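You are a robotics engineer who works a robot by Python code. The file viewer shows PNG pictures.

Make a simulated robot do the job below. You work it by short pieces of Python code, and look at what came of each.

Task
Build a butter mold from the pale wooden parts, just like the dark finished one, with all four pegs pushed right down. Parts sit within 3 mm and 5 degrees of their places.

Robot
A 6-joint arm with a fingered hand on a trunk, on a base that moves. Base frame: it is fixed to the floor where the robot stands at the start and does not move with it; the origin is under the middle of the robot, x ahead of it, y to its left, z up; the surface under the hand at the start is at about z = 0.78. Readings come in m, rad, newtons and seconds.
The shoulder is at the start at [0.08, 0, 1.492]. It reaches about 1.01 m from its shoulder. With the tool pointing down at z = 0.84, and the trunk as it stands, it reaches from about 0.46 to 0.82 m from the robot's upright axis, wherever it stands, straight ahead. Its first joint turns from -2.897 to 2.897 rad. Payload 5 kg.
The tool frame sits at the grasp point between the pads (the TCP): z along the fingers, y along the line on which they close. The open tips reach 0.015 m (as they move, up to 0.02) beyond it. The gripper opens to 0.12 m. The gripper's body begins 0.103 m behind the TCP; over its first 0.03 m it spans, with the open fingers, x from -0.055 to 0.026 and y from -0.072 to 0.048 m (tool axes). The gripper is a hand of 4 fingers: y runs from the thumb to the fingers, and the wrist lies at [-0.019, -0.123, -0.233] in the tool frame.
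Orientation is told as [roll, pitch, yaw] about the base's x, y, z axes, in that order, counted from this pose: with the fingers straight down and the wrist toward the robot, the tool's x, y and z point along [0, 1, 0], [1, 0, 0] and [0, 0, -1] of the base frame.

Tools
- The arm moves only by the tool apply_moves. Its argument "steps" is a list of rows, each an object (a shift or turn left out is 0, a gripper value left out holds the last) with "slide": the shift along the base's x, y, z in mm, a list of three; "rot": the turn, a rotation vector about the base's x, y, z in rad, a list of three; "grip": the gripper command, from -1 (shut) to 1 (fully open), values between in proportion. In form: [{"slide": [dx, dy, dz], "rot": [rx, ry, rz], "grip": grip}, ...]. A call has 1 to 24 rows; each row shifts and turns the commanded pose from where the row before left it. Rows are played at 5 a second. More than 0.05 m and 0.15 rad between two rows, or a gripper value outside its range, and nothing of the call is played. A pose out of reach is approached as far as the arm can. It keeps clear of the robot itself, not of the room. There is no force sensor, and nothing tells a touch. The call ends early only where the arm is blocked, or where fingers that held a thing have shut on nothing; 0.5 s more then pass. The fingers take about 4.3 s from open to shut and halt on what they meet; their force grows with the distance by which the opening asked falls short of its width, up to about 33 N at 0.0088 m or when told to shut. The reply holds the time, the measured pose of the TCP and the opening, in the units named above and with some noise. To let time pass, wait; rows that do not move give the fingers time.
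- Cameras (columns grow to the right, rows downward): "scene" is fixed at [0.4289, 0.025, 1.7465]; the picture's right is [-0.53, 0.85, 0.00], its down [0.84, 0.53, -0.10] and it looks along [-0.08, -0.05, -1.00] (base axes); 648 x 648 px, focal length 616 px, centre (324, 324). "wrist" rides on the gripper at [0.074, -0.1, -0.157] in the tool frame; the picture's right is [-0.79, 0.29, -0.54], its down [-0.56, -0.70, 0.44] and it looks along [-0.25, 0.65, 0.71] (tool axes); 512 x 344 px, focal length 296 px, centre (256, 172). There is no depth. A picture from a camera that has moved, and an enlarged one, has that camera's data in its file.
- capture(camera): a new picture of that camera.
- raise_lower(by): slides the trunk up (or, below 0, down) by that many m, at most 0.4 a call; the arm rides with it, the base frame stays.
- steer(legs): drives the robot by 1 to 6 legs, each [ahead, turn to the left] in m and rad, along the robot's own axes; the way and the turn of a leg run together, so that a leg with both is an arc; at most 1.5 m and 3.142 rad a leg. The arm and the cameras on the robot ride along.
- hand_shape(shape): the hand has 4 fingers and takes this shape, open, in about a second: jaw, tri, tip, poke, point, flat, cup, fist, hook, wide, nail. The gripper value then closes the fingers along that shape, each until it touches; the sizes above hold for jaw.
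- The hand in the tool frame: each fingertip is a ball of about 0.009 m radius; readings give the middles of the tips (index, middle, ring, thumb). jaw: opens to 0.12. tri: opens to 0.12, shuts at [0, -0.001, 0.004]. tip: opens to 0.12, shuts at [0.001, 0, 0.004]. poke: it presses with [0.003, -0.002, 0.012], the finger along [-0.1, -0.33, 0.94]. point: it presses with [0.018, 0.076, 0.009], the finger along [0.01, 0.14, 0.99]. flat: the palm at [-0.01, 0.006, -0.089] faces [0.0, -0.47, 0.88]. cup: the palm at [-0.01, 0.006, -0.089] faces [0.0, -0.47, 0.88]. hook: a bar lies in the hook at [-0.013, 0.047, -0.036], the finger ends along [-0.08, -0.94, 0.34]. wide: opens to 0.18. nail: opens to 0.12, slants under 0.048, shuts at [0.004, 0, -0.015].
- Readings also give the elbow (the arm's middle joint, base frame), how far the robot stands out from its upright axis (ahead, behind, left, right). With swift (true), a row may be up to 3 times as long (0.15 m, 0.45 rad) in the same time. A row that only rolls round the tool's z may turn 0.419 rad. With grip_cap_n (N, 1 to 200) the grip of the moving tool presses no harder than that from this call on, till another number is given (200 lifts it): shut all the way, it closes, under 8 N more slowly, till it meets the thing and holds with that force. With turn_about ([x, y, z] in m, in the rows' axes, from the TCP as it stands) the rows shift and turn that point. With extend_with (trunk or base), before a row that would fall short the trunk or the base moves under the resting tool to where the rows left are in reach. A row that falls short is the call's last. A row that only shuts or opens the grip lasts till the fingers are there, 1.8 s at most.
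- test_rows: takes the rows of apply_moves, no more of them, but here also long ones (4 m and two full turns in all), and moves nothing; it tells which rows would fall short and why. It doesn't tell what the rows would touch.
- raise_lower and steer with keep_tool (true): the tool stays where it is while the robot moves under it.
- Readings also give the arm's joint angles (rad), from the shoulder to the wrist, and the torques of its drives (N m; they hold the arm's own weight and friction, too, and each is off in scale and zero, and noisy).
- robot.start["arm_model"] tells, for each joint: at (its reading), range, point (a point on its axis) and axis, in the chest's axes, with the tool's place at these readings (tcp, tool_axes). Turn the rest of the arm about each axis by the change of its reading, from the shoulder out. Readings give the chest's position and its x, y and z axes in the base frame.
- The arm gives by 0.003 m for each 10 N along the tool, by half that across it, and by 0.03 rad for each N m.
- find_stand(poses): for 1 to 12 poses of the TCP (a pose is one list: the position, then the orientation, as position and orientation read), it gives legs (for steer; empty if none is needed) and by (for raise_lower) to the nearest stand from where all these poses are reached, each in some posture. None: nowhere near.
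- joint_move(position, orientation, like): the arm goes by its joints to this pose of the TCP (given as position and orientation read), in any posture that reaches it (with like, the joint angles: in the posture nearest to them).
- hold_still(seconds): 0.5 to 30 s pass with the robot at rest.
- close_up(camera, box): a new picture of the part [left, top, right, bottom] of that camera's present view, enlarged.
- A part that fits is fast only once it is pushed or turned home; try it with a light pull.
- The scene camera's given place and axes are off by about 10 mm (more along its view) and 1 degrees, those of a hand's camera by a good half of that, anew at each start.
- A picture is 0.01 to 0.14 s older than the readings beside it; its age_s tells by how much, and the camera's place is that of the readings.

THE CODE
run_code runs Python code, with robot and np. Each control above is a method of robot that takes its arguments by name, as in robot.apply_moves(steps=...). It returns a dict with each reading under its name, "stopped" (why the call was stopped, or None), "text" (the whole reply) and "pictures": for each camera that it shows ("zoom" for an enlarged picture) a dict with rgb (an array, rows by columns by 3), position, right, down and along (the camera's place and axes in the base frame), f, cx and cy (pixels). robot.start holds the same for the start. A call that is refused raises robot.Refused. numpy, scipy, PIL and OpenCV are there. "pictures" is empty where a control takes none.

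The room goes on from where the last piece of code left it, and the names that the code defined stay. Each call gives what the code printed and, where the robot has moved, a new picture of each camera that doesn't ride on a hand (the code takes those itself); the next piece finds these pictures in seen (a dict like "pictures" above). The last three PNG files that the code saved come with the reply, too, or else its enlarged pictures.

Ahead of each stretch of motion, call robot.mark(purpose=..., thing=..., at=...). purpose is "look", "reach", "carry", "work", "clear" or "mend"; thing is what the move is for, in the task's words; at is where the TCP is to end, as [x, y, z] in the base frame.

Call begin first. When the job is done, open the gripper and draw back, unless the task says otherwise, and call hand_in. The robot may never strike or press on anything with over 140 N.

Request:
begin()

```text
The code runs in /workdir/runs/start0.
t: 0.0
position: [0.7144, -0.0205, 1.0081]
orientation: [0.001, 0.0, 0.001]
opening: 0.1197
shape: jaw
fingertips: [[0.0082, 0.0674, 0.0036], [-0.0134, 0.0693, 0.0056], [-0.0363, 0.0697, -0.0008], [0.0, -0.0695, 0.0014]]
joint angles: [0.079, 0.386, 0.0, 1.628, 0.047, -1.37, -0.072]
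joint torques: [1.15, 21.04, -1.08, 8.14, 0.1, 0.98, -0.1]
elbow: [0.2693, -0.0175, 1.1297]
trunk travel left (down, up): [-0.772, 0.068]
robot x, y, heading: [-0.0001, -0.0006, 0.003]
stands out: [0.806, 0.296, 0.338, 0.338]
chest position: [-0.0006, -0.0001, 1.4924]
chest axes: [[1.0, 0.0, -0.0001], [0.0, 1.0, 0.0], [0.0001, 0.0, 1.0]]
at 0 s; pictures: scene
```

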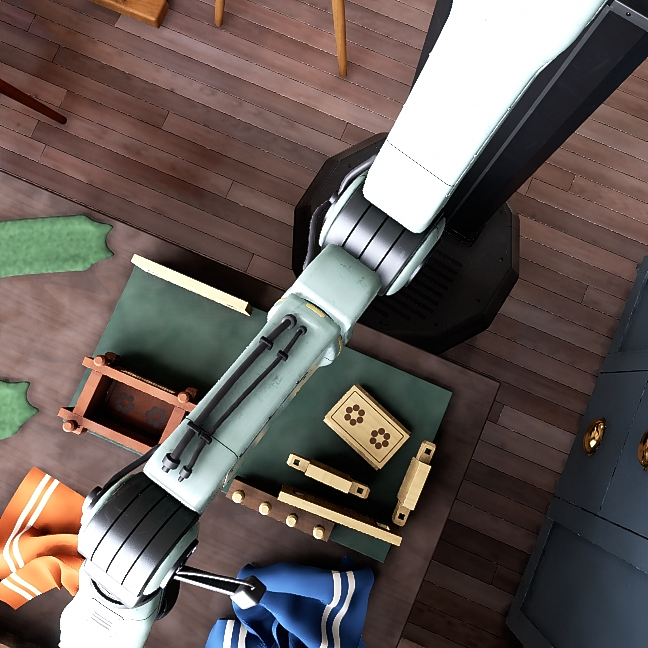

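```python
import numpy as np, cv2
from PIL import Image
print(robot.start.keys())
print(robot.start['arm_model'])
p=robot.start['pictures']['scene']
print({k:v for k,v in p.items() if k!='rgb'})
r1=robot.close_up(camera='scene',box=[250,370,460,580])
r2=robot.close_up(camera='scene',box=[40,320,220,500])
r3=robot.capture(camera='wrist')
print(r1['text'])
for n,r in (('a',r1),('b',r2),('c',r3)):
    for k,v in r['pictures'].items():
        print(k,v['rgb'].shape,{kk:vv for kk,vv in v.items() if kk!='rgb'})
        Image.fromarray(v['rgb']).save(n+'.png')
```

```text
dict_keys(['stopped', 'text', 't', 'position', 'orientation', 'opening', 'shape', 'fingertips', 'joint angles', 'joint torques', 'elbow', 'trunk travel left (down, up)', 'robot x, y, heading', 'stands out', 'chest position', 'chest axes', 'pictures', 'arm_model'])
{'at': [0.07802, 0.38642, 0.0, 1.62787, 0.04782, -1.37008, -0.07191], 'range': [[-2.86234, 2.86234], [-1.15192, 2.16421], [0.0, 0.0], [0.03491, 2.56563], [-2.86234, 2.86234], [-2.00713, 2.00713], [-3.00197, 3.00197]], 'point': [[0.0799, 0.0, 0.1051], [0.0799, 0.0, 0.0001], [0.1258, -0.0036, -0.113], [0.2686, -0.0147, -0.3624], [0.3831, -0.0237, -0.3507], [0.5912, -0.0399, -0.2515], [0.6334, -0.0399, -0.3074]], 'axis': [[0.0001, 0.0, -1.0], [-0.0779, -0.997, 0.0], [0.0, 0.0, 0.0], [-0.0779, -0.997, 0.0], [0.9004, -0.0704, 0.4292], [-0.0573, -0.9974, -0.0432], [0.602, 0.0, -0.7985]], 'slides': [False, False, False, False, False, False, False], 'tcp': [0.7142, -0.0205, -0.4845], 'tool_axes': [[0.0, 1.0, 0.0], [1.0, 0.0, 0.0002], [0.0002, 0.0, -1.0]]}
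{'position': array([0.4289, 0.025 , 1.7465]), 'right': array([-0.5299,  0.848 ,  0.    ]), 'down': array([ 0.8442,  0.5275, -0.0952]), 'along': array([-0.0807, -0.0504, -0.9955]), 'f': 616.2, 'cx': 324.0, 'cy': 324.0, 'age_s': 0.053}
3.09 times; it has an f, cx and cy of its own
zoom (648, 648, 3) {'position': array([0.4289, 0.025 , 1.7465]), 'right': array([-0.5299,  0.848 ,  0.    ]), 'down': array([ 0.8442,  0.5275, -0.0952]), 'along': array([-0.0807, -0.0504, -0.9955]), 'f': 1901.6, 'cx': 228.3, 'cy': -141.9, 'age_s': 0.053}
zoom (648, 648, 3) {'position': array([0.4289, 0.025 , 1.7465]), 'right': array([-0.5299,  0.848 ,  0.    ]), 'down': array([ 0.8442,  0.5275, -0.0952]), 'along': array([-0.0807, -0.0504, -0.9955]), 'f': 2218.5, 'cx': 1022.4, 'cy': 14.4, 'age_s': 0.053}
wrist (344, 512, 3) {'position': array([0.6168, 0.054 , 1.1648]), 'right': array([ 0.2891, -0.7887,  0.5426]), 'down': array([-0.6999, -0.5608, -0.4423]), 'along': array([ 0.6532, -0.2519, -0.7141]), 'f': 296.0, 'cx': 256.0, 'cy': 172.0, 'age_s': 0.019}
at 0 s; pictures: a.png, b.png, c.png
```

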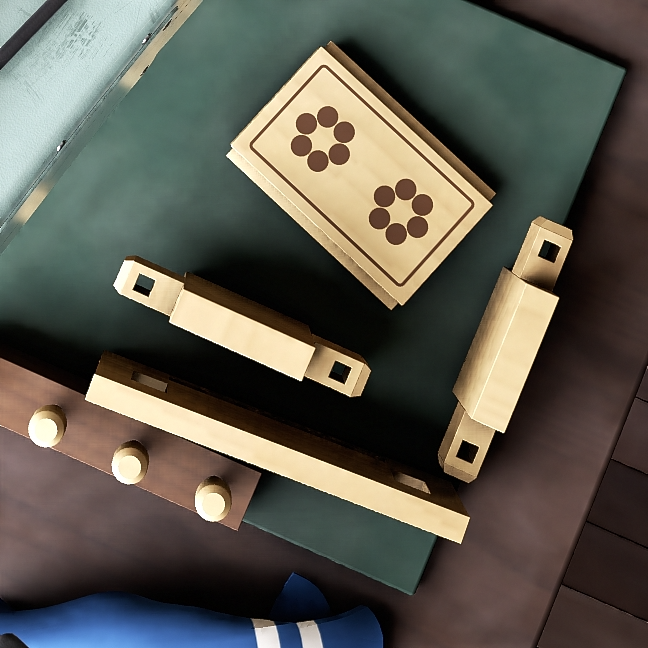

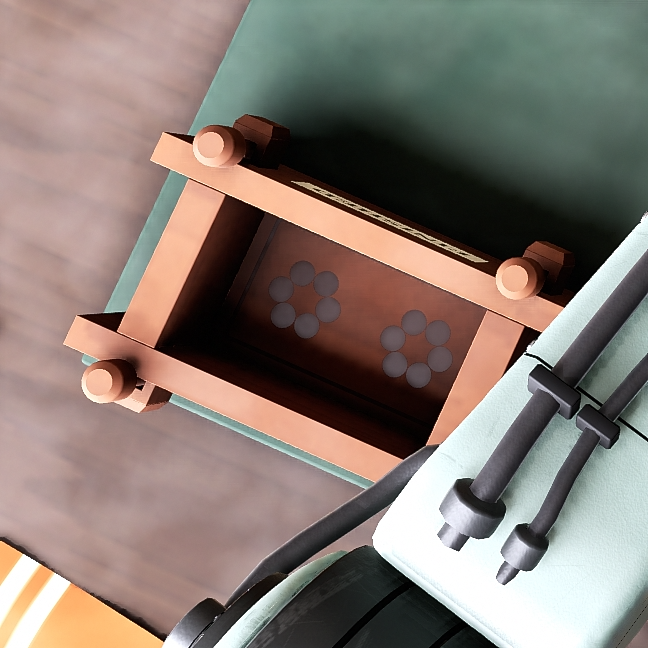

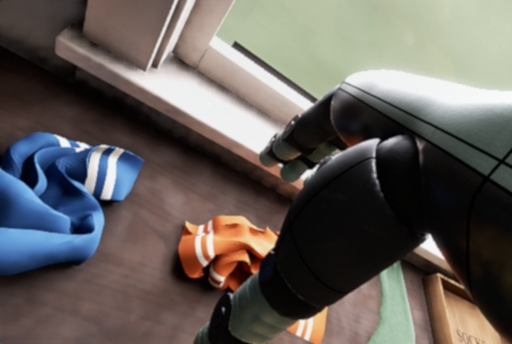

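```python
def cu(box,name,cam='scene'):
    r=robot.close_up(camera=cam,box=box)
    v=r['pictures']['zoom']
    Image.fromarray(v['rgb']).save(name+'.png')
    return v
Z={}
Z['sideA']=cu([120,215,270,365],'sideA')
Z['base']=cu([310,370,420,480],'base')
Z['sideB']=cu([270,440,410,580],'sideB')
```

```text
at 0 s; pictures: sideA.png, base.png, sideB.png
```

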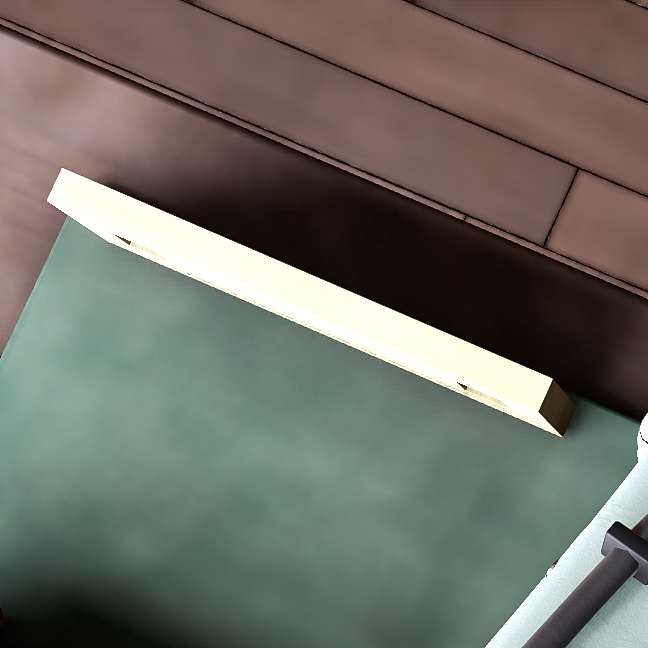

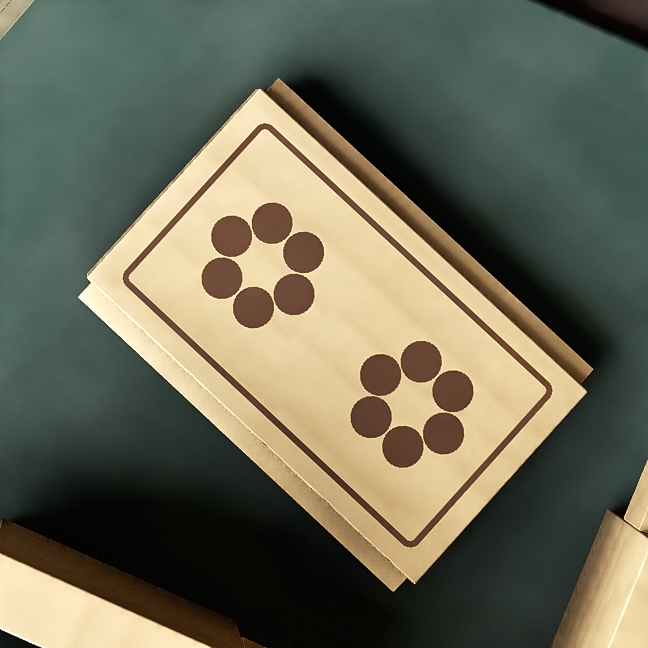

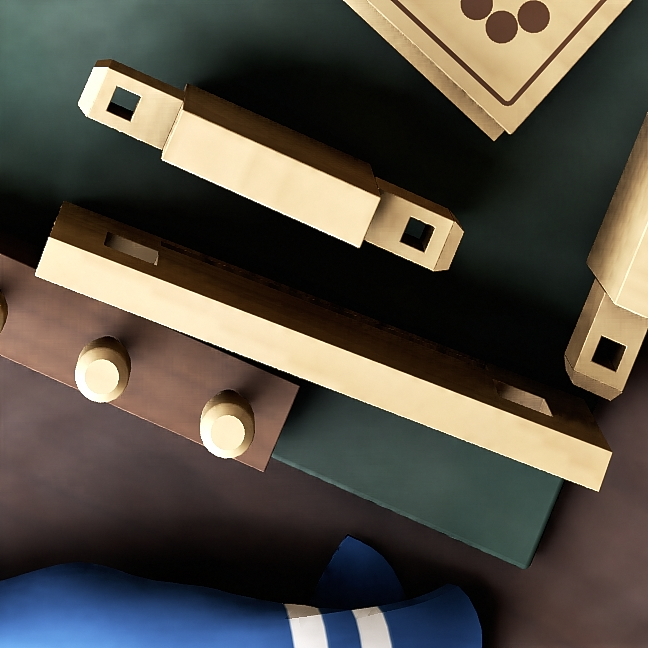

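```python
def ray(p,u,v):
    d=np.array(p['along'])+np.array(p['right'])*(u-p['cx'])/p['f']+np.array(p['down'])*(v-p['cy'])/p['f']
    return np.array(p['position']),d
def w(p,u,v,z):
    o,d=ray(p,u,v); return o+d*(z-o[2])/d[2]
def proj(p,X):
    d=np.array(X)-p['position']; a=d@p['along']
    return np.stack([p['cx']+p['f']*(d@p['right'])/a,p['cy']+p['f']*(d@p['down'])/a],-1)
def gam(im,g=0.45): return (255*(im/255.)**g).astype(np.uint8)
def cuavg(box,name,n=4,g=1,cam='scene',s=1):
    vs=[robot.close_up(camera=cam,box=box)['pictures']['zoom'] for i in range(n)]
    v=dict(vs[0]); v['rgb']=np.mean([x['rgb'].astype(float) for x in vs],0)
    im=gam(v['rgb'],g)
    if s!=1: im=cv2.resize(im,None,fx=s,fy=s,interpolation=cv2.INTER_CUBIC)
    Image.fromarray(im).save(name+'.png'); return v
Z['sideB']=cuavg([270,440,410,580],'sideB',g=0.45,s=1.5)
Z['sideA']=cuavg([120,215,270,365],'sideA',g=3,s=1.5)
Z['dark']=cuavg([50,340,170,460],'dark',g=0.55,s=1.5)
P=robot.start['pictures']['scene']
for n,uv in dict(matc1=(452,393),matc2=(384,562),matc3=(135,268),base=(367,426),e1=(328,477),e2=(415,484),peg4=(319,532),peg1=(238,496),sa1=(133,258),sa2=(247,307),sb1=(280,496),sb2=(401,541),dark=(130,408),tablec=(500,382)).items():
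    print(n,w(P,*uv,0.78).round(3),w(P,*uv,0.84).round(3))
```

```text
matc1 [0.336 0.203 0.78 ] [0.342 0.192 0.84 ]
matc2 [0.61  0.246 0.78 ] [0.599 0.232 0.84 ]
matc3 [ 0.434 -0.326  0.78 ] [ 0.434 -0.304  0.84 ]
base [0.45  0.117 0.78 ] [0.449 0.111 0.84 ]
e1 [0.548 0.107 0.78 ] [0.541 0.102 0.84 ]
e2 [0.486 0.226 0.78 ] [0.482 0.213 0.84 ]
peg4 [0.625 0.139 0.78 ] [0.613 0.132 0.84 ]
peg1 [0.645 0.005 0.78 ] [0.632 0.006 0.84 ]
sa1 [ 0.422 -0.338  0.78 ] [ 0.423 -0.315  0.84 ]
sa2 [ 0.392 -0.141  0.78 ] [ 0.394 -0.131  0.84 ]
sb1 [0.611 0.059 0.78 ] [0.6   0.057 0.84 ]
sb2 [0.57  0.252 0.78 ] [0.561 0.238 0.84 ]
dark [ 0.622 -0.21   0.78 ] [ 0.61  -0.196  0.84 ]
tablec [0.282 0.257 0.78 ] [0.291 0.243 0.84 ]
at 0 s; pictures: sideB.png, sideA.png, dark.png
```

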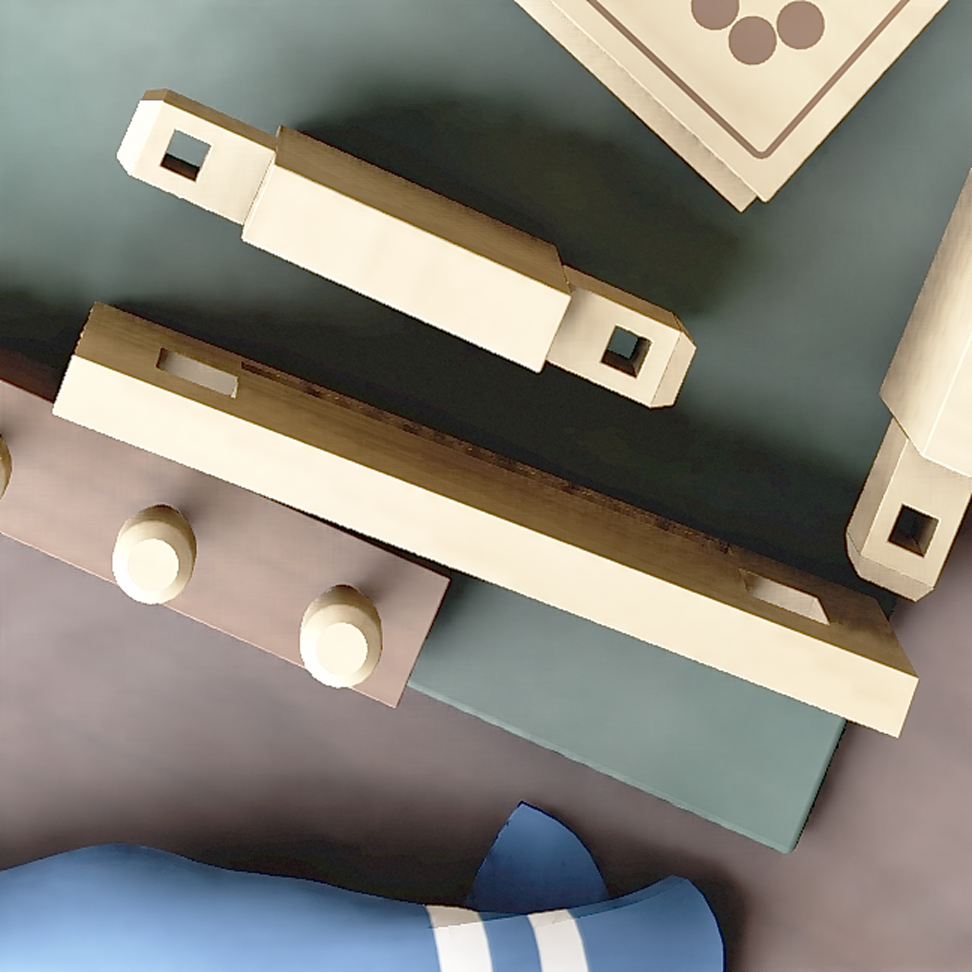

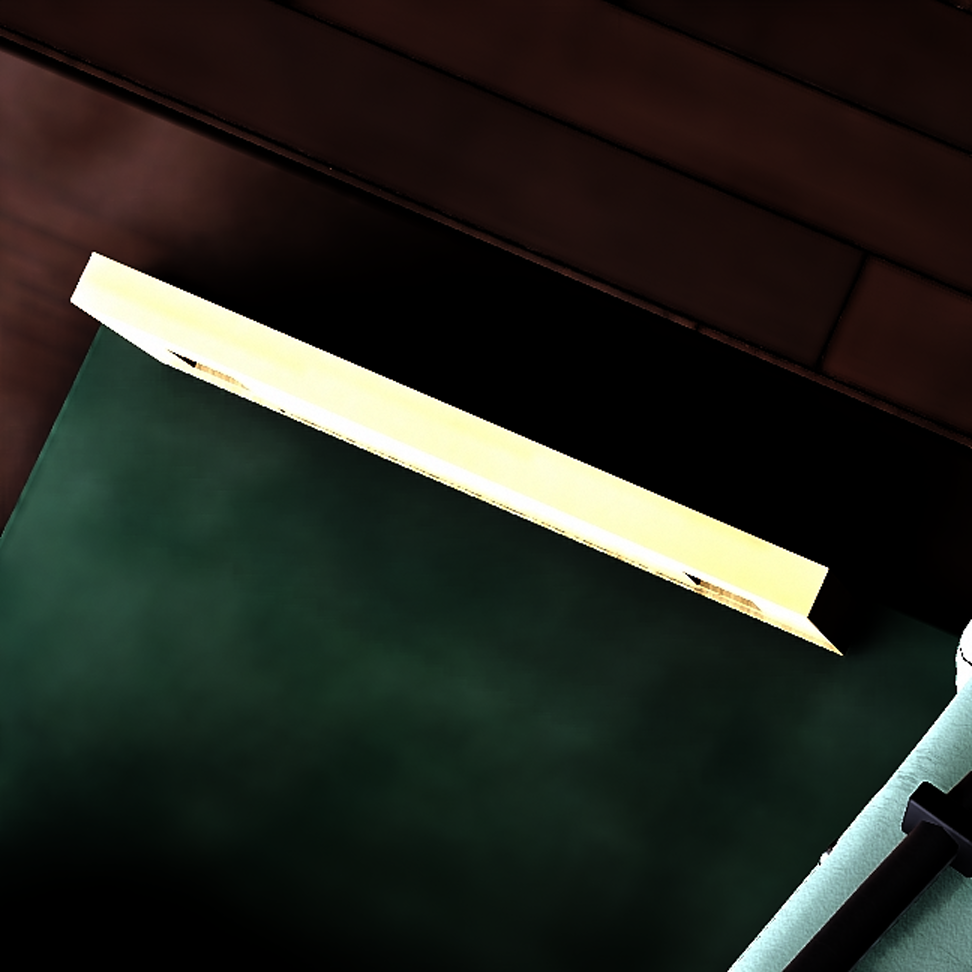

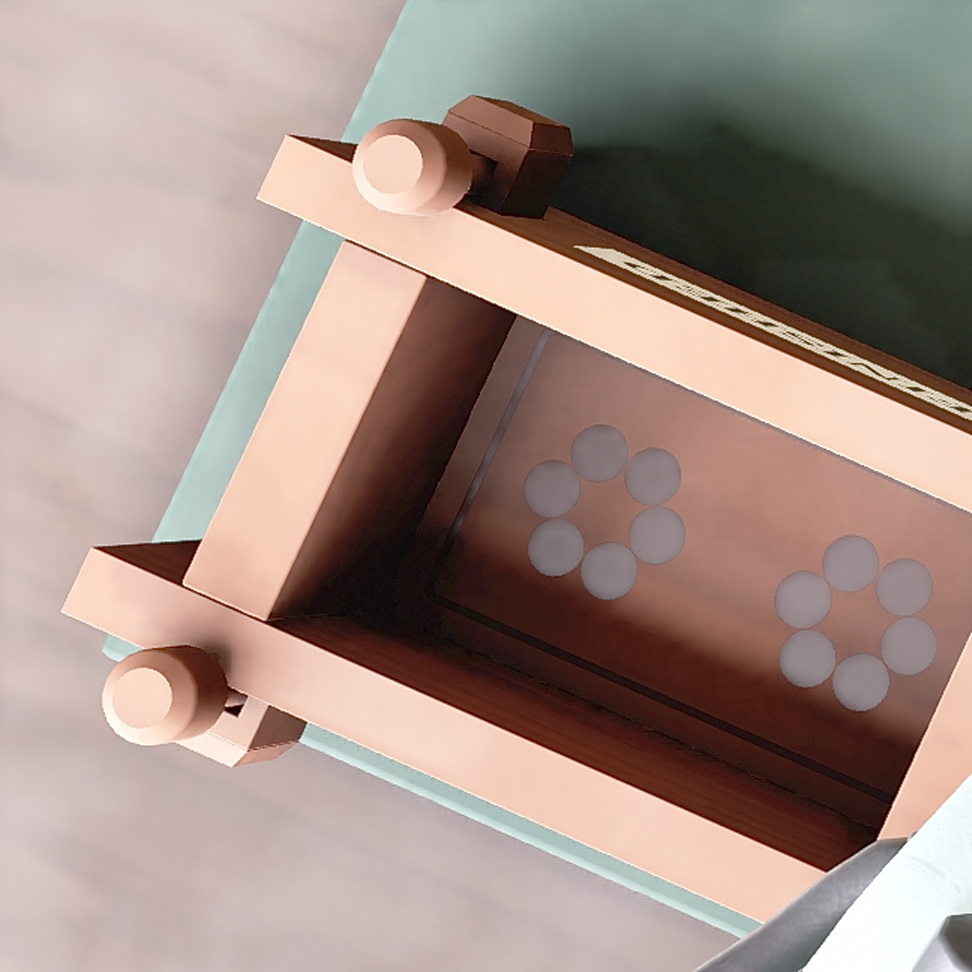

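```python
Z['e1']=cuavg([274,423,382,531],'e1',g=0.6,s=1.5)
Z['e2']=cuavg([360,432,468,540],'e2',g=0.6,s=1.5)
Z['pegs']=cuavg([222,456,330,564],'pegs',g=0.6,s=1.5)
```

```text
at 0 s; pictures: e1.png, e2.png, pegs.png
```

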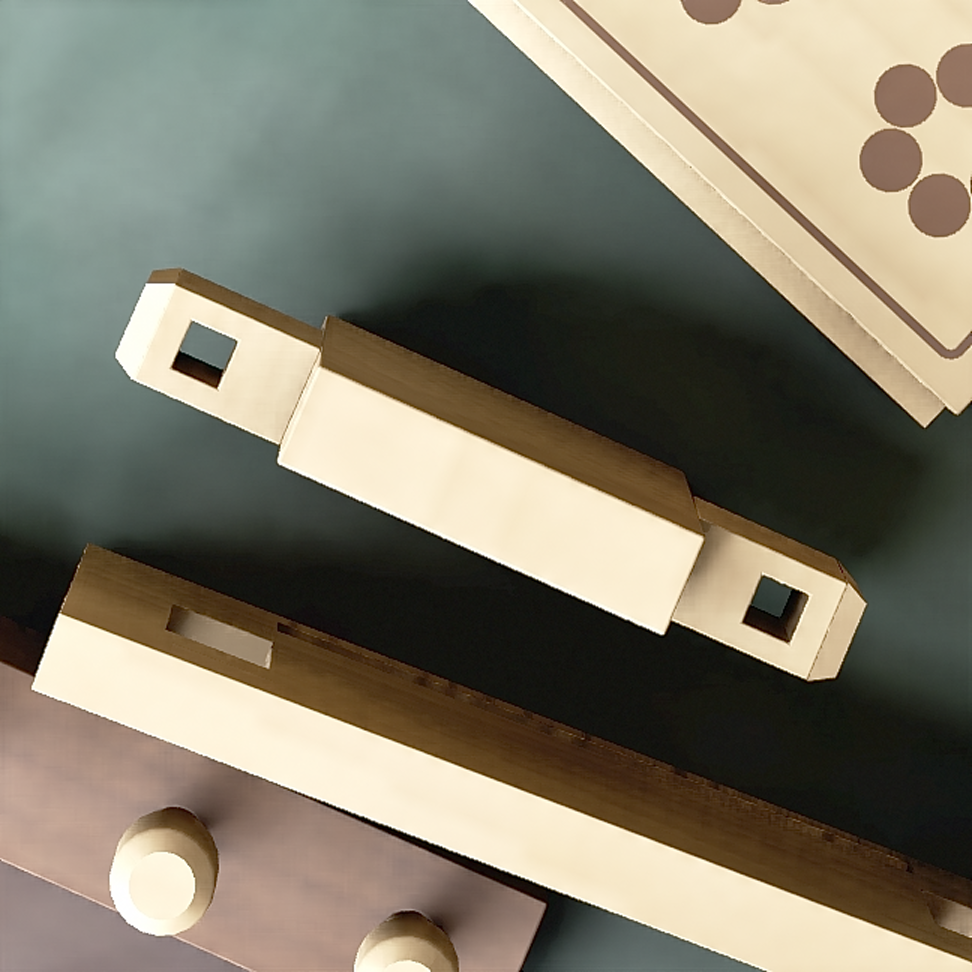

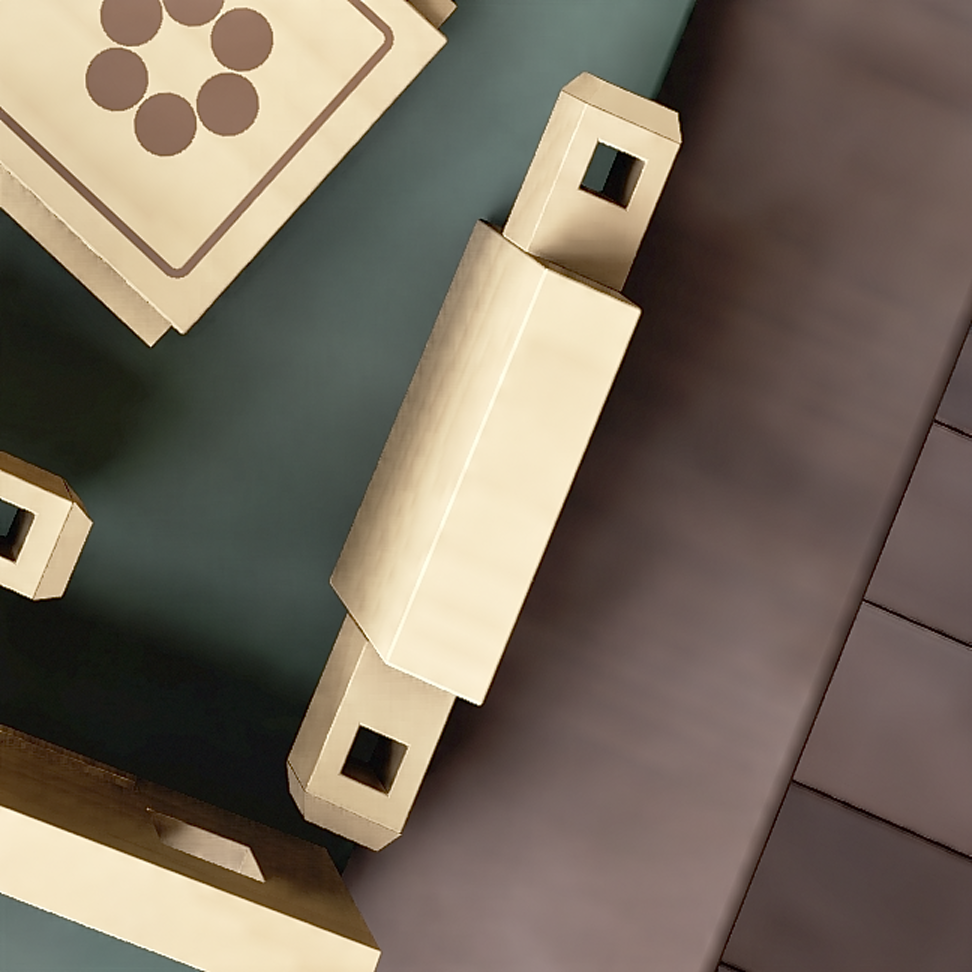

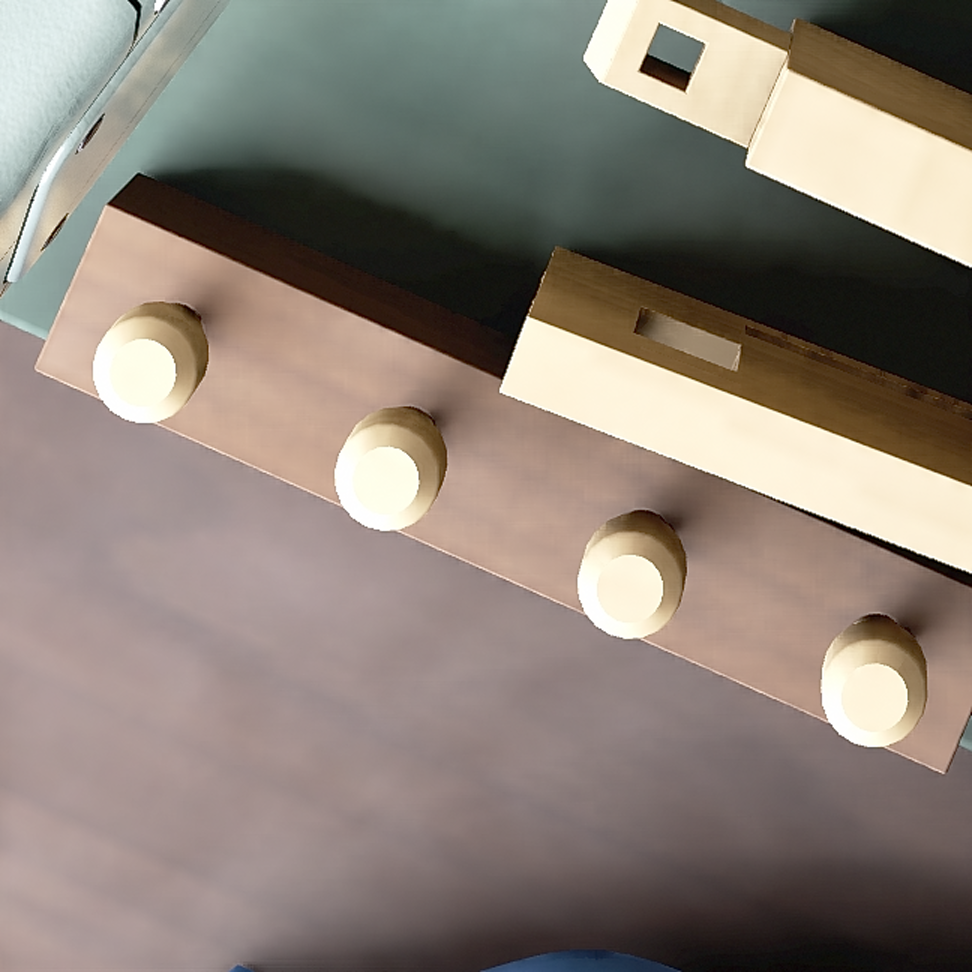

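```python
from scipy.optimize import least_squares
from scipy.spatial.transform import Rotation as Rot
def full(box,pts,size=972):
    s=(box[2]-box[0])/size
    return (np.array(pts,float)+0.5)*s+np.array(box[:2])
def camadj(p,rv,dp=np.zeros(3)):
    R=Rot.from_rotvec(rv).as_matrix(); q=dict(p)
    for k in('right','down','along'): q[k]=R@p[k]
    q['position']=p['position']+dp; return q
def place(pose,pts,z0):
    x,y,th=pose; c,s=np.cos(th),np.sin(th); pts=np.atleast_2d(np.array(pts,float))
    return np.stack([x+c*pts[:,0]-s*pts[:,1],y+s*pts[:,0]+c*pts[:,1],z0+pts[:,2]],1)
be1=[274,423,382,531];be2=[360,432,468,540];bsb=[270,440,410,580];bsa=[120,215,270,365];bpg=[222,456,330,564];bba=[310,370,420,480];bdk=[50,340,170,460]
init=dict(rx=0,ry=0,Lb=.034,T=.009,H=.06,Ht=.04,Hb=.02,Tt=.0085,Lh=.052,hs=.004,Lc=.06,Ls=.097,Ts=.007,Hs=.06,m0=.055,m1=.075,mz0=.02,mz1=.04,
 e1x=.54,e1y=.1,e1t=1.7,e2x=.48,e2y=.21,e2t=.15,bx=.58,by=.15,bt=1.75,ax=.41,ay=-.22,at=1.72,
 px=.45,py=.117,pt=1.4,pL=.055,pW=.034,pH=.016,pW2=.04,pH2=.009,pL2=.054,dx=.6,dy=-.2,dt=1.72,dE=.065, rkx=.63,rky=.07,rkt=1.72,rkL=.085,rkW=.015,rkH=.03)
keys=list(init)
def res(x,z0=0.783,ret=False):
    g=type('G',(),dict(zip(keys,x))); cam=camadj(P,[g.rx,g.ry,0]); out=[]
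    def add(pose,pts,box,uv,size=972): out.append((proj(cam,place(pose,pts,z0))-full(box,uv,size)))
    e=(g.e1x,g.e1y,g.e1t) # local x along +Y, local y along -X
    add(e,[(-g.Lb,g.T,g.H),(g.Lb,g.T,g.H),(g.Lb,-g.T,g.H),(-g.Lb,-g.T,g.H),(-g.Lb,g.T,0),(g.Lb,g.T,0)],be1,[(321,365),(703,535),(664,634),(278,461),(328,316),(685,472)])
    h=lambda c:[(c-g.hs,g.hs,g.Ht),(c+g.hs,g.hs,g.Ht),(c+g.hs,-g.hs,g.Ht),(c-g.hs,-g.hs,g.Ht)]
    add(e,h(-g.Lh)+h(g.Lh),be1,[(191,321),(237,340),(218,389),(171,368),(762,573),(810,594),(790,642),(743,622)])
    add(e,[(-g.Lc,g.Tt,g.Ht),(-g.Lc,-g.Tt,g.Ht),(g.Lc,g.Tt,g.Ht),(g.Lc,-g.Tt,g.Ht),(-g.Lc,g.Tt,g.Hb),(g.Lc,g.Tt,g.Hb)],be1,[(174,284),(133,379),(847,583),(808,680),(180,268),(838,560)])
    e=(g.e2x,g.e2y,g.e2t)
    add(e,[(-g.Lb,-g.T,g.H),(-g.Lb,g.T,g.H),(g.Lb,g.T,g.H),(g.Lb,-g.T,g.H),(-g.Lb,-g.T,0),(g.Lb,-g.T,0)],be2,[(547,267),(641,309),(481,705),(387,663),(481,220),(331,581)])
    add(e,h(-g.Lh)+h(g.Lh),be2,[(645,161),(626,209),(579,189),(598,141),(409,745),(388,794),(340,773),(361,725)])
    add(e,[(-g.Lc,-g.Tt,g.Ht),(-g.Lc,g.Tt,g.Ht),(g.Lc,-g.Tt,g.Ht),(g.Lc,g.Tt,g.Ht),(-g.Lc,-g.Tt,g.Hb),(g.Lc,-g.Tt,g.Hb)],be2,[(587,104),(680,143),(306,793),(401,834),(562,90),(287,764)])
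    e=(g.bx,g.by,g.bt)
    top=[(-g.Ls,g.Ts,g.Hs),(g.Ls,g.Ts,g.Hs),(g.Ls,-g.Ts,g.Hs),(-g.Ls,-g.Ts,g.Hs)]
    add(e,top+[(-g.Ls,g.Ts,0),(g.Ls,g.Ts,0)],bsb,[(74,356),(918,678),(898,737),(53,412),(97,303),(878,598)])
    add(e,[(-g.m1,g.Ts,g.mz0),(-g.m0,g.Ts,g.mz0),(-g.m0,g.Ts,g.mz1),(-g.m1,g.Ts,g.mz1),(g.m0,g.Ts,g.mz0),(g.m1,g.Ts,g.mz0),(g.m1,g.Ts,g.mz1),(g.m0,g.Ts,g.mz1)],bsb,[(163,348),(239,377),(235,398),(156,367),(739,569),(817,598),(830,624),(751,594)])
    e=(g.ax,g.ay,g.at)
    add(e,top+[(g.Ls,-g.Ts,0)],bsa,[(94,253),(828,569),(808,617),(71,299),(843,655)])
    e=(g.px,g.py,g.pt)
    add(e,[(-g.pL,g.pW,g.pH),(g.pL,g.pW,g.pH),(g.pL,-g.pW,g.pH),(-g.pL,-g.pW,g.pH),(-g.pL2,g.pW2,g.pH2),(g.pL2,g.pW2,g.pH2),(g.pL2,-g.pW2,g.pH2),(-g.pL2,-g.pW2,g.pH2)],bba,[(261,89),(587,391),(415,584),(87,277),(278,79),(593,371),(394,591),(78,297)],648)
    e=(g.dx,g.dy,g.dt); W=g.Lb+2*g.Ts
    add(e,[(-g.Ls,W,g.Hs),(-g.Ls,g.Lb,g.Hs),(-g.Ls,-g.Lb,g.Hs),(-g.Ls,-W,g.Hs),(-g.dE-g.T,g.Lb,g.H),(-g.dE+g.T,g.Lb,g.H),(-g.dE+g.T,-g.Lb,g.H),(-g.dE-g.T,-g.Lb,g.H)],bdk,[(287,135),(258,197),(91,547),(61,611),(344,241),(427,277),(269,620),(183,583)])
    e=(g.rkx,g.rky,g.rkt)
    add(e,[(-g.rkL,g.rkW,g.rkH),(-g.rkL,-g.rkW,g.rkH),(g.rkL,-g.rkW,g.rkH),(-g.rkL,g.rkW,0)],bpg,[(106,205),(35,369),(945,772),(139,174)])
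    if ret: return out
    return np.concatenate([o.ravel() for o in out])
s=least_squares(res,[init[k] for k in keys],x_scale=0.01)
cov=np.linalg.inv(s.jac.T@s.jac)*np.mean(s.fun**2)
print('rms',np.sqrt(np.mean(s.fun**2)))
G=dict(zip(keys,s.x))
for k,v,e in zip(keys,s.x,np.sqrt(np.diag(cov))): print(k,round(v,4),round(e,4),end=' | ')
print()
for o in res(s.x,ret=True): print(np.abs(o).max().round(2),end=' ')
```

```text
rms 0.11461066817108922
rx -0.0026 0.0011 | ry 0.0098 0.0012 | Lb 0.0332 0.0 | T 0.0082 0.0 | H 0.0709 0.0006 | Ht 0.0505 0.0006 | Hb 0.027 0.0008 | Tt 0.0083 0.0001 | Lh 0.0502 0.0001 | hs 0.0041 0.0 | Lc 0.0593 0.0001 | Ls 0.0914 0.0001 | Ts 0.0062 0.0 | Hs 0.0717 0.0006 | m0 0.0571 0.0001 | m1 0.0746 0.0001 | mz0 0.0259 0.0007 | mz1 0.0508 0.0007 | e1x 0.5312 0.0012 | e1y 0.0997 0.001 | e1t 1.7187 0.0008 | e2x 0.4736 0.0011 | e2y 0.2117 0.0011 | e2t 0.1516 0.0008 | bx 0.5696 0.0012 | by 0.1424 0.001 | bt 1.7725 0.0006 | ax 0.3999 0.0011 | ay -0.2227 0.001 | at 1.7215 0.0009 | px 0.6256 1593.6874 | py 1.4482 11532.6399 | pt 1.3822 0.001 | pL 0.9186 7443.8146 | pW 0.5323 4313.3123 | pH -14.2725 123465.0331 | pW2 0.6159 4990.6427 | pH2 -14.3493 124087.4743 | pL2 0.8897 7209.5542 | dx 0.6025 0.0012 | dy -0.1926 0.001 | dt 1.7212 0.0016 | dE 0.0658 0.0002 | rkx 0.611 0.0012 | rky 0.0665 0.001 | rkt 1.723 0.0014 | rkL 0.0807 0.0001 | rkW 0.0142 0.0001 | rkH 0.0379 0.0012 | 
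0.19 0.16 0.12 0.33 0.11 0.22 0.21 0.13 0.23 0.12 0.41 0.08
at 0 s; pictures: none, as the robot has not moved
```

```python
g=type('G',(),G); CAM=camadj(P,[g.rx,g.ry,0]); z0=0.783
def loc(pose,X):
    x,y,th=pose;c,s=np.cos(th),np.sin(th);d=np.array(X)[...,:2]-[x,y]
    return np.stack([c*d[...,0]+s*d[...,1],-s*d[...,0]+c*d[...,1]],-1)
for h in (0.06,0.07,0.08,0.09,0.1):
    print(h,[ (loc((g.rkx,g.rky,g.rkt),w(CAM,*full(bpg,uv),z0+h))*1000).round(1) for uv in [(143,371),(386,479),(631,588),(874,697)]])
for h in (0.08,0.09,0.095,0.1):
    print(h,[ (loc((g.dx,g.dy,g.dt),w(CAM,*full(bdk,uv),z0+h))*1000).round(1) for uv in [(393,164),(141,695)]])
f1=np.mean([(599,452),(653,476),(657,535),(608,571),(555,547),(551,488)],0);f2=np.mean([(851,563),(904,586),(908,646),(860,682),(807,658),(803,599)],0)
for h in (0.01,0.015,0.02,0.025):
    print(h,[ (loc((g.dx,g.dy,g.dt),w(CAM,*full(bdk,uv),z0+h))*1000).round(1) for uv in [f1,f2]])
for h in (0.015,0.02):
    c=np.array([w(CAM,*full(bba,uv,648),z0+h) for uv in [(261,89),(587,391),(415,584),(87,277)]]); print(c.mean(0),np.linalg.norm(c-np.roll(c,1,0),axis=1))
    for h2 in (.008,.012,.016):
        print((loc((*c.mean(0)[:2],g.pt),[w(CAM,*full(bba,uv,648),z0+h2) for uv in [(278,79),(593,371),(394,591),(78,297)]])*1000).round(1).tolist())
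# groove on side B
def onplane(cam,uv,pose,yl):
    o,d=ray(cam,*uv); x,y,th=pose; n=np.array([-np.sin(th),np.cos(th),0]); t=(yl-(o-[x,y,0])@n)/(d@n); X=o+t*d
    return np.array([loc(pose,X)[0],X[2]-z0])
for uv in [(748,325),(745,335)]: print(onplane(CAM,full(bpg,uv),(g.bx,g.by,g.bt),g.Ts))
Z['pg']=cuavg([296,508,344,556],'pg',g=0.6)
Z['dkp']=cuavg([80,338,128,386],'dkp',g=0.5)
Z['bc']=cuavg([316,378,370,432],'bc',g=0.6)
```

```text
0.06 [array([-63.1,  -2.9]), array([-20.9,  -3. ]), array([21.6, -3.1]), array([63.6, -3.3])]
0.07 [array([-62.6,  -0.8]), array([-20.8,  -0.9]), array([21.2, -1. ]), array([62.7, -1.2])]
0.08 [array([-62. ,   1.3]), array([-20.7,   1.2]), array([20.8,  1.1]), array([61.9,  0.9])]
0.09 [array([-61.5,   3.3]), array([-20.6,   3.3]), array([20.4,  3.2]), array([61.,  3.])]
0.1 [array([-60.9,   5.4]), array([-20.5,   5.4]), array([20. ,  5.3]), array([60.2,  5.1])]
0.08 [array([-68.7,  49.5]), array([-69.1, -51.6])]
0.09 [array([-65.2,  50.5]), array([-65.5, -49.5])]
0.095 [array([-63.5,  51. ]), array([-63.8, -48.4])]
0.1 [array([-61.7,  51.5]), array([-62. , -47.3])]
0.01 [array([-28.3,  -1.1]), array([24.2, -1.1])]
0.015 [array([-26.9,  -0.4]), array([25.3, -0.3])]
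0.02 [array([-25.5,   0.4]), array([26.5,  0.4])]
0.025 [array([-24.1,   1.1]), array([27.6,  1.2])]
[0.44111727 0.11363183 0.798     ] [0.06624899 0.11404912 0.06628152 0.11465055]
[[-55.3, 38.4], [55.8, 38.3], [55.6, -38.4], [-55.3, -38.7]]
[[-55.4, 38.2], [55.2, 38.1], [55.0, -38.2], [-55.5, -38.6]]
[[-55.6, 38.0], [54.6, 37.9], [54.4, -38.1], [-55.6, -38.4]]
[0.44105286 0.11316461 0.803     ] [0.06589976 0.11344792 0.06593212 0.11404617]
[[-54.8, 38.4], [56.3, 38.3], [56.1, -38.3], [-54.8, -38.7]]
[[-54.9, 38.2], [55.7, 38.1], [55.5, -38.2], [-55.0, -38.5]]
[[-55.1, 38.0], [55.1, 37.9], [54.9, -38.1], [-55.1, -38.4]]
[-0.05652969  0.00492763]
[-0.05675704  0.01544223]
at 0 s; pictures: pg.png, dkp.png, bc.png
```

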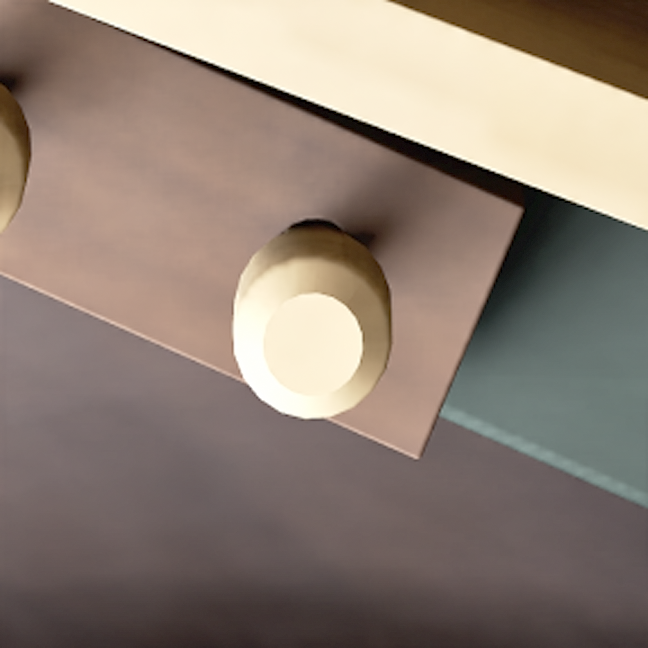

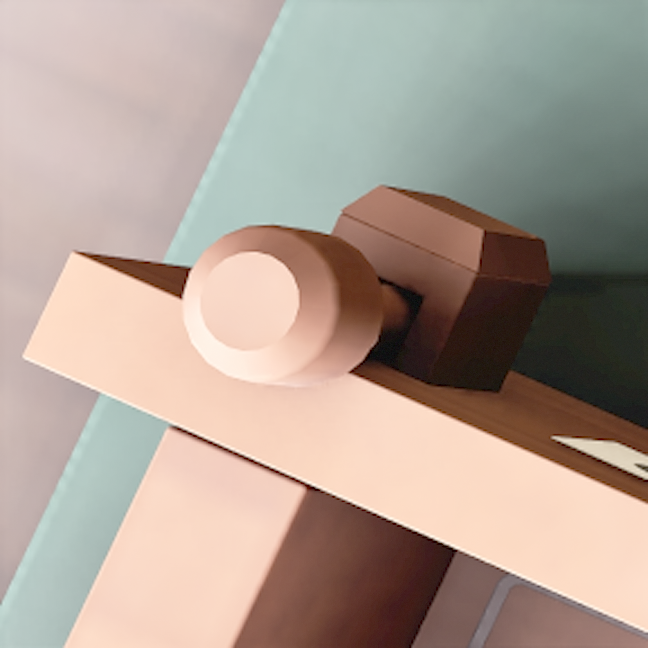

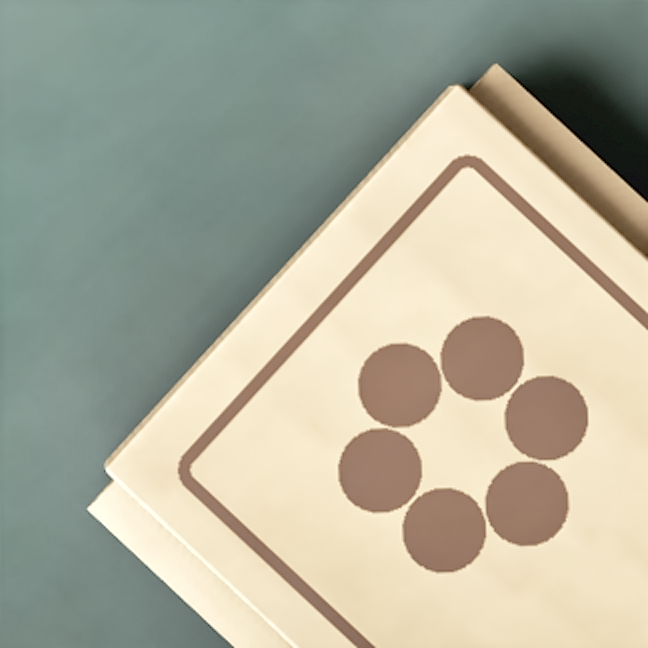

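```python
def rect(v,rv,pose,yl,xr,zr,res=0.0002,z0=0.783):
    cam=camadj(v,rv)
    xs=np.arange(xr[0],xr[1],res*np.sign(xr[1]-xr[0])); zs=np.arange(zr[1],zr[0],-res)
    X,Zz=np.meshgrid(xs,zs); pts=place(pose,np.stack([X.ravel(),np.full(X.size,yl),Zz.ravel()],1),z0)
    uv=proj(cam,pts).reshape(*X.shape,2).astype(np.float32)-0.5
    return cv2.remap(v['rgb'].astype(np.float32),uv[...,0],uv[...,1],cv2.INTER_LINEAR)
rv=[g.rx,g.ry,0]
v=cuavg([90,340,198,448],'t')
a=gam(rect(v,rv,(g.dx,g.dy,g.dt),0.0456,(0.095,-0.095),(-0.005,0.075)),.6)
b=gam(rect(Z['sideA'],rv,(g.ax,g.ay,g.at),-0.0062,(0.095,-0.095),(-0.005,0.075)),3)
c=gam(rect(Z['sideB'],rv,(g.bx,g.by,g.bt),0.0062,(0.095,-0.095),(-0.005,0.075)),.45)
Image.fromarray(np.vstack([a,b,c])).save('t.png')
zz=0.84
poses=dict(e2=[.474,.212,zz,0,0,-1.42],e2f=[.453,.178,zz,0,0,-1.76],e1=[.531,.1,zz,0,0,-1.42],e1f=[.429,.049,zz,0,0,-.19],A=[.4,-.223,zz,0,0,.15],A1=[.365,.127,zz,0,0,-.19],A1h=[.365,.127,zz+.05,0,0,-.19],B=[.57,.142,zz,0,0,.2],pg=[.62,.005,.92,0,0,.15],p1=[.38,.058,.92,0,0,-1.1],p2=[.404,.187,.92,0,0,-1.1],p1b=[.38,.058,.92,0,0,-.19])
for k,p in poses.items(): print(k,robot.find_stand(poses=[p])['text'])
print(robot.find_stand(poses=list(poses.values()))['text'])
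```

```text
e2 legs: [[0.0, -1.571], [-0.075, 0.0], [0.0, 1.571]]
by: 0.0
e2f legs: [[0.0, -1.571], [-0.15, 0.0], [0.0, 1.571]]
by: 0.0
e1 legs: [[0.075, 0.0]]
by: 0.0
e1f legs: [[-0.075, 0.0]]
by: 0.0
A legs: []
by: 0.0
A1 legs: [[-0.075, 0.0]]
by: 0.0
A1h legs: [[-0.075, 0.0]]
by: 0.0
B legs: []
by: 0.0
pg legs: []
by: 0.0
p1 legs: []
by: 0.0
p2 legs: [[0.0, -1.571], [-0.075, 0.0], [0.0, 1.571]]
by: 0.0
p1b legs: [[0.0, 0.785], [-0.1061, 0.0], [0.0, -0.785]]
by: 0.0
legs: [[0.0, -1.25], [-0.2372, 0.0], [0.0, 1.511]]
by: -0.1
at 0 s; pictures: scene, t.png
```

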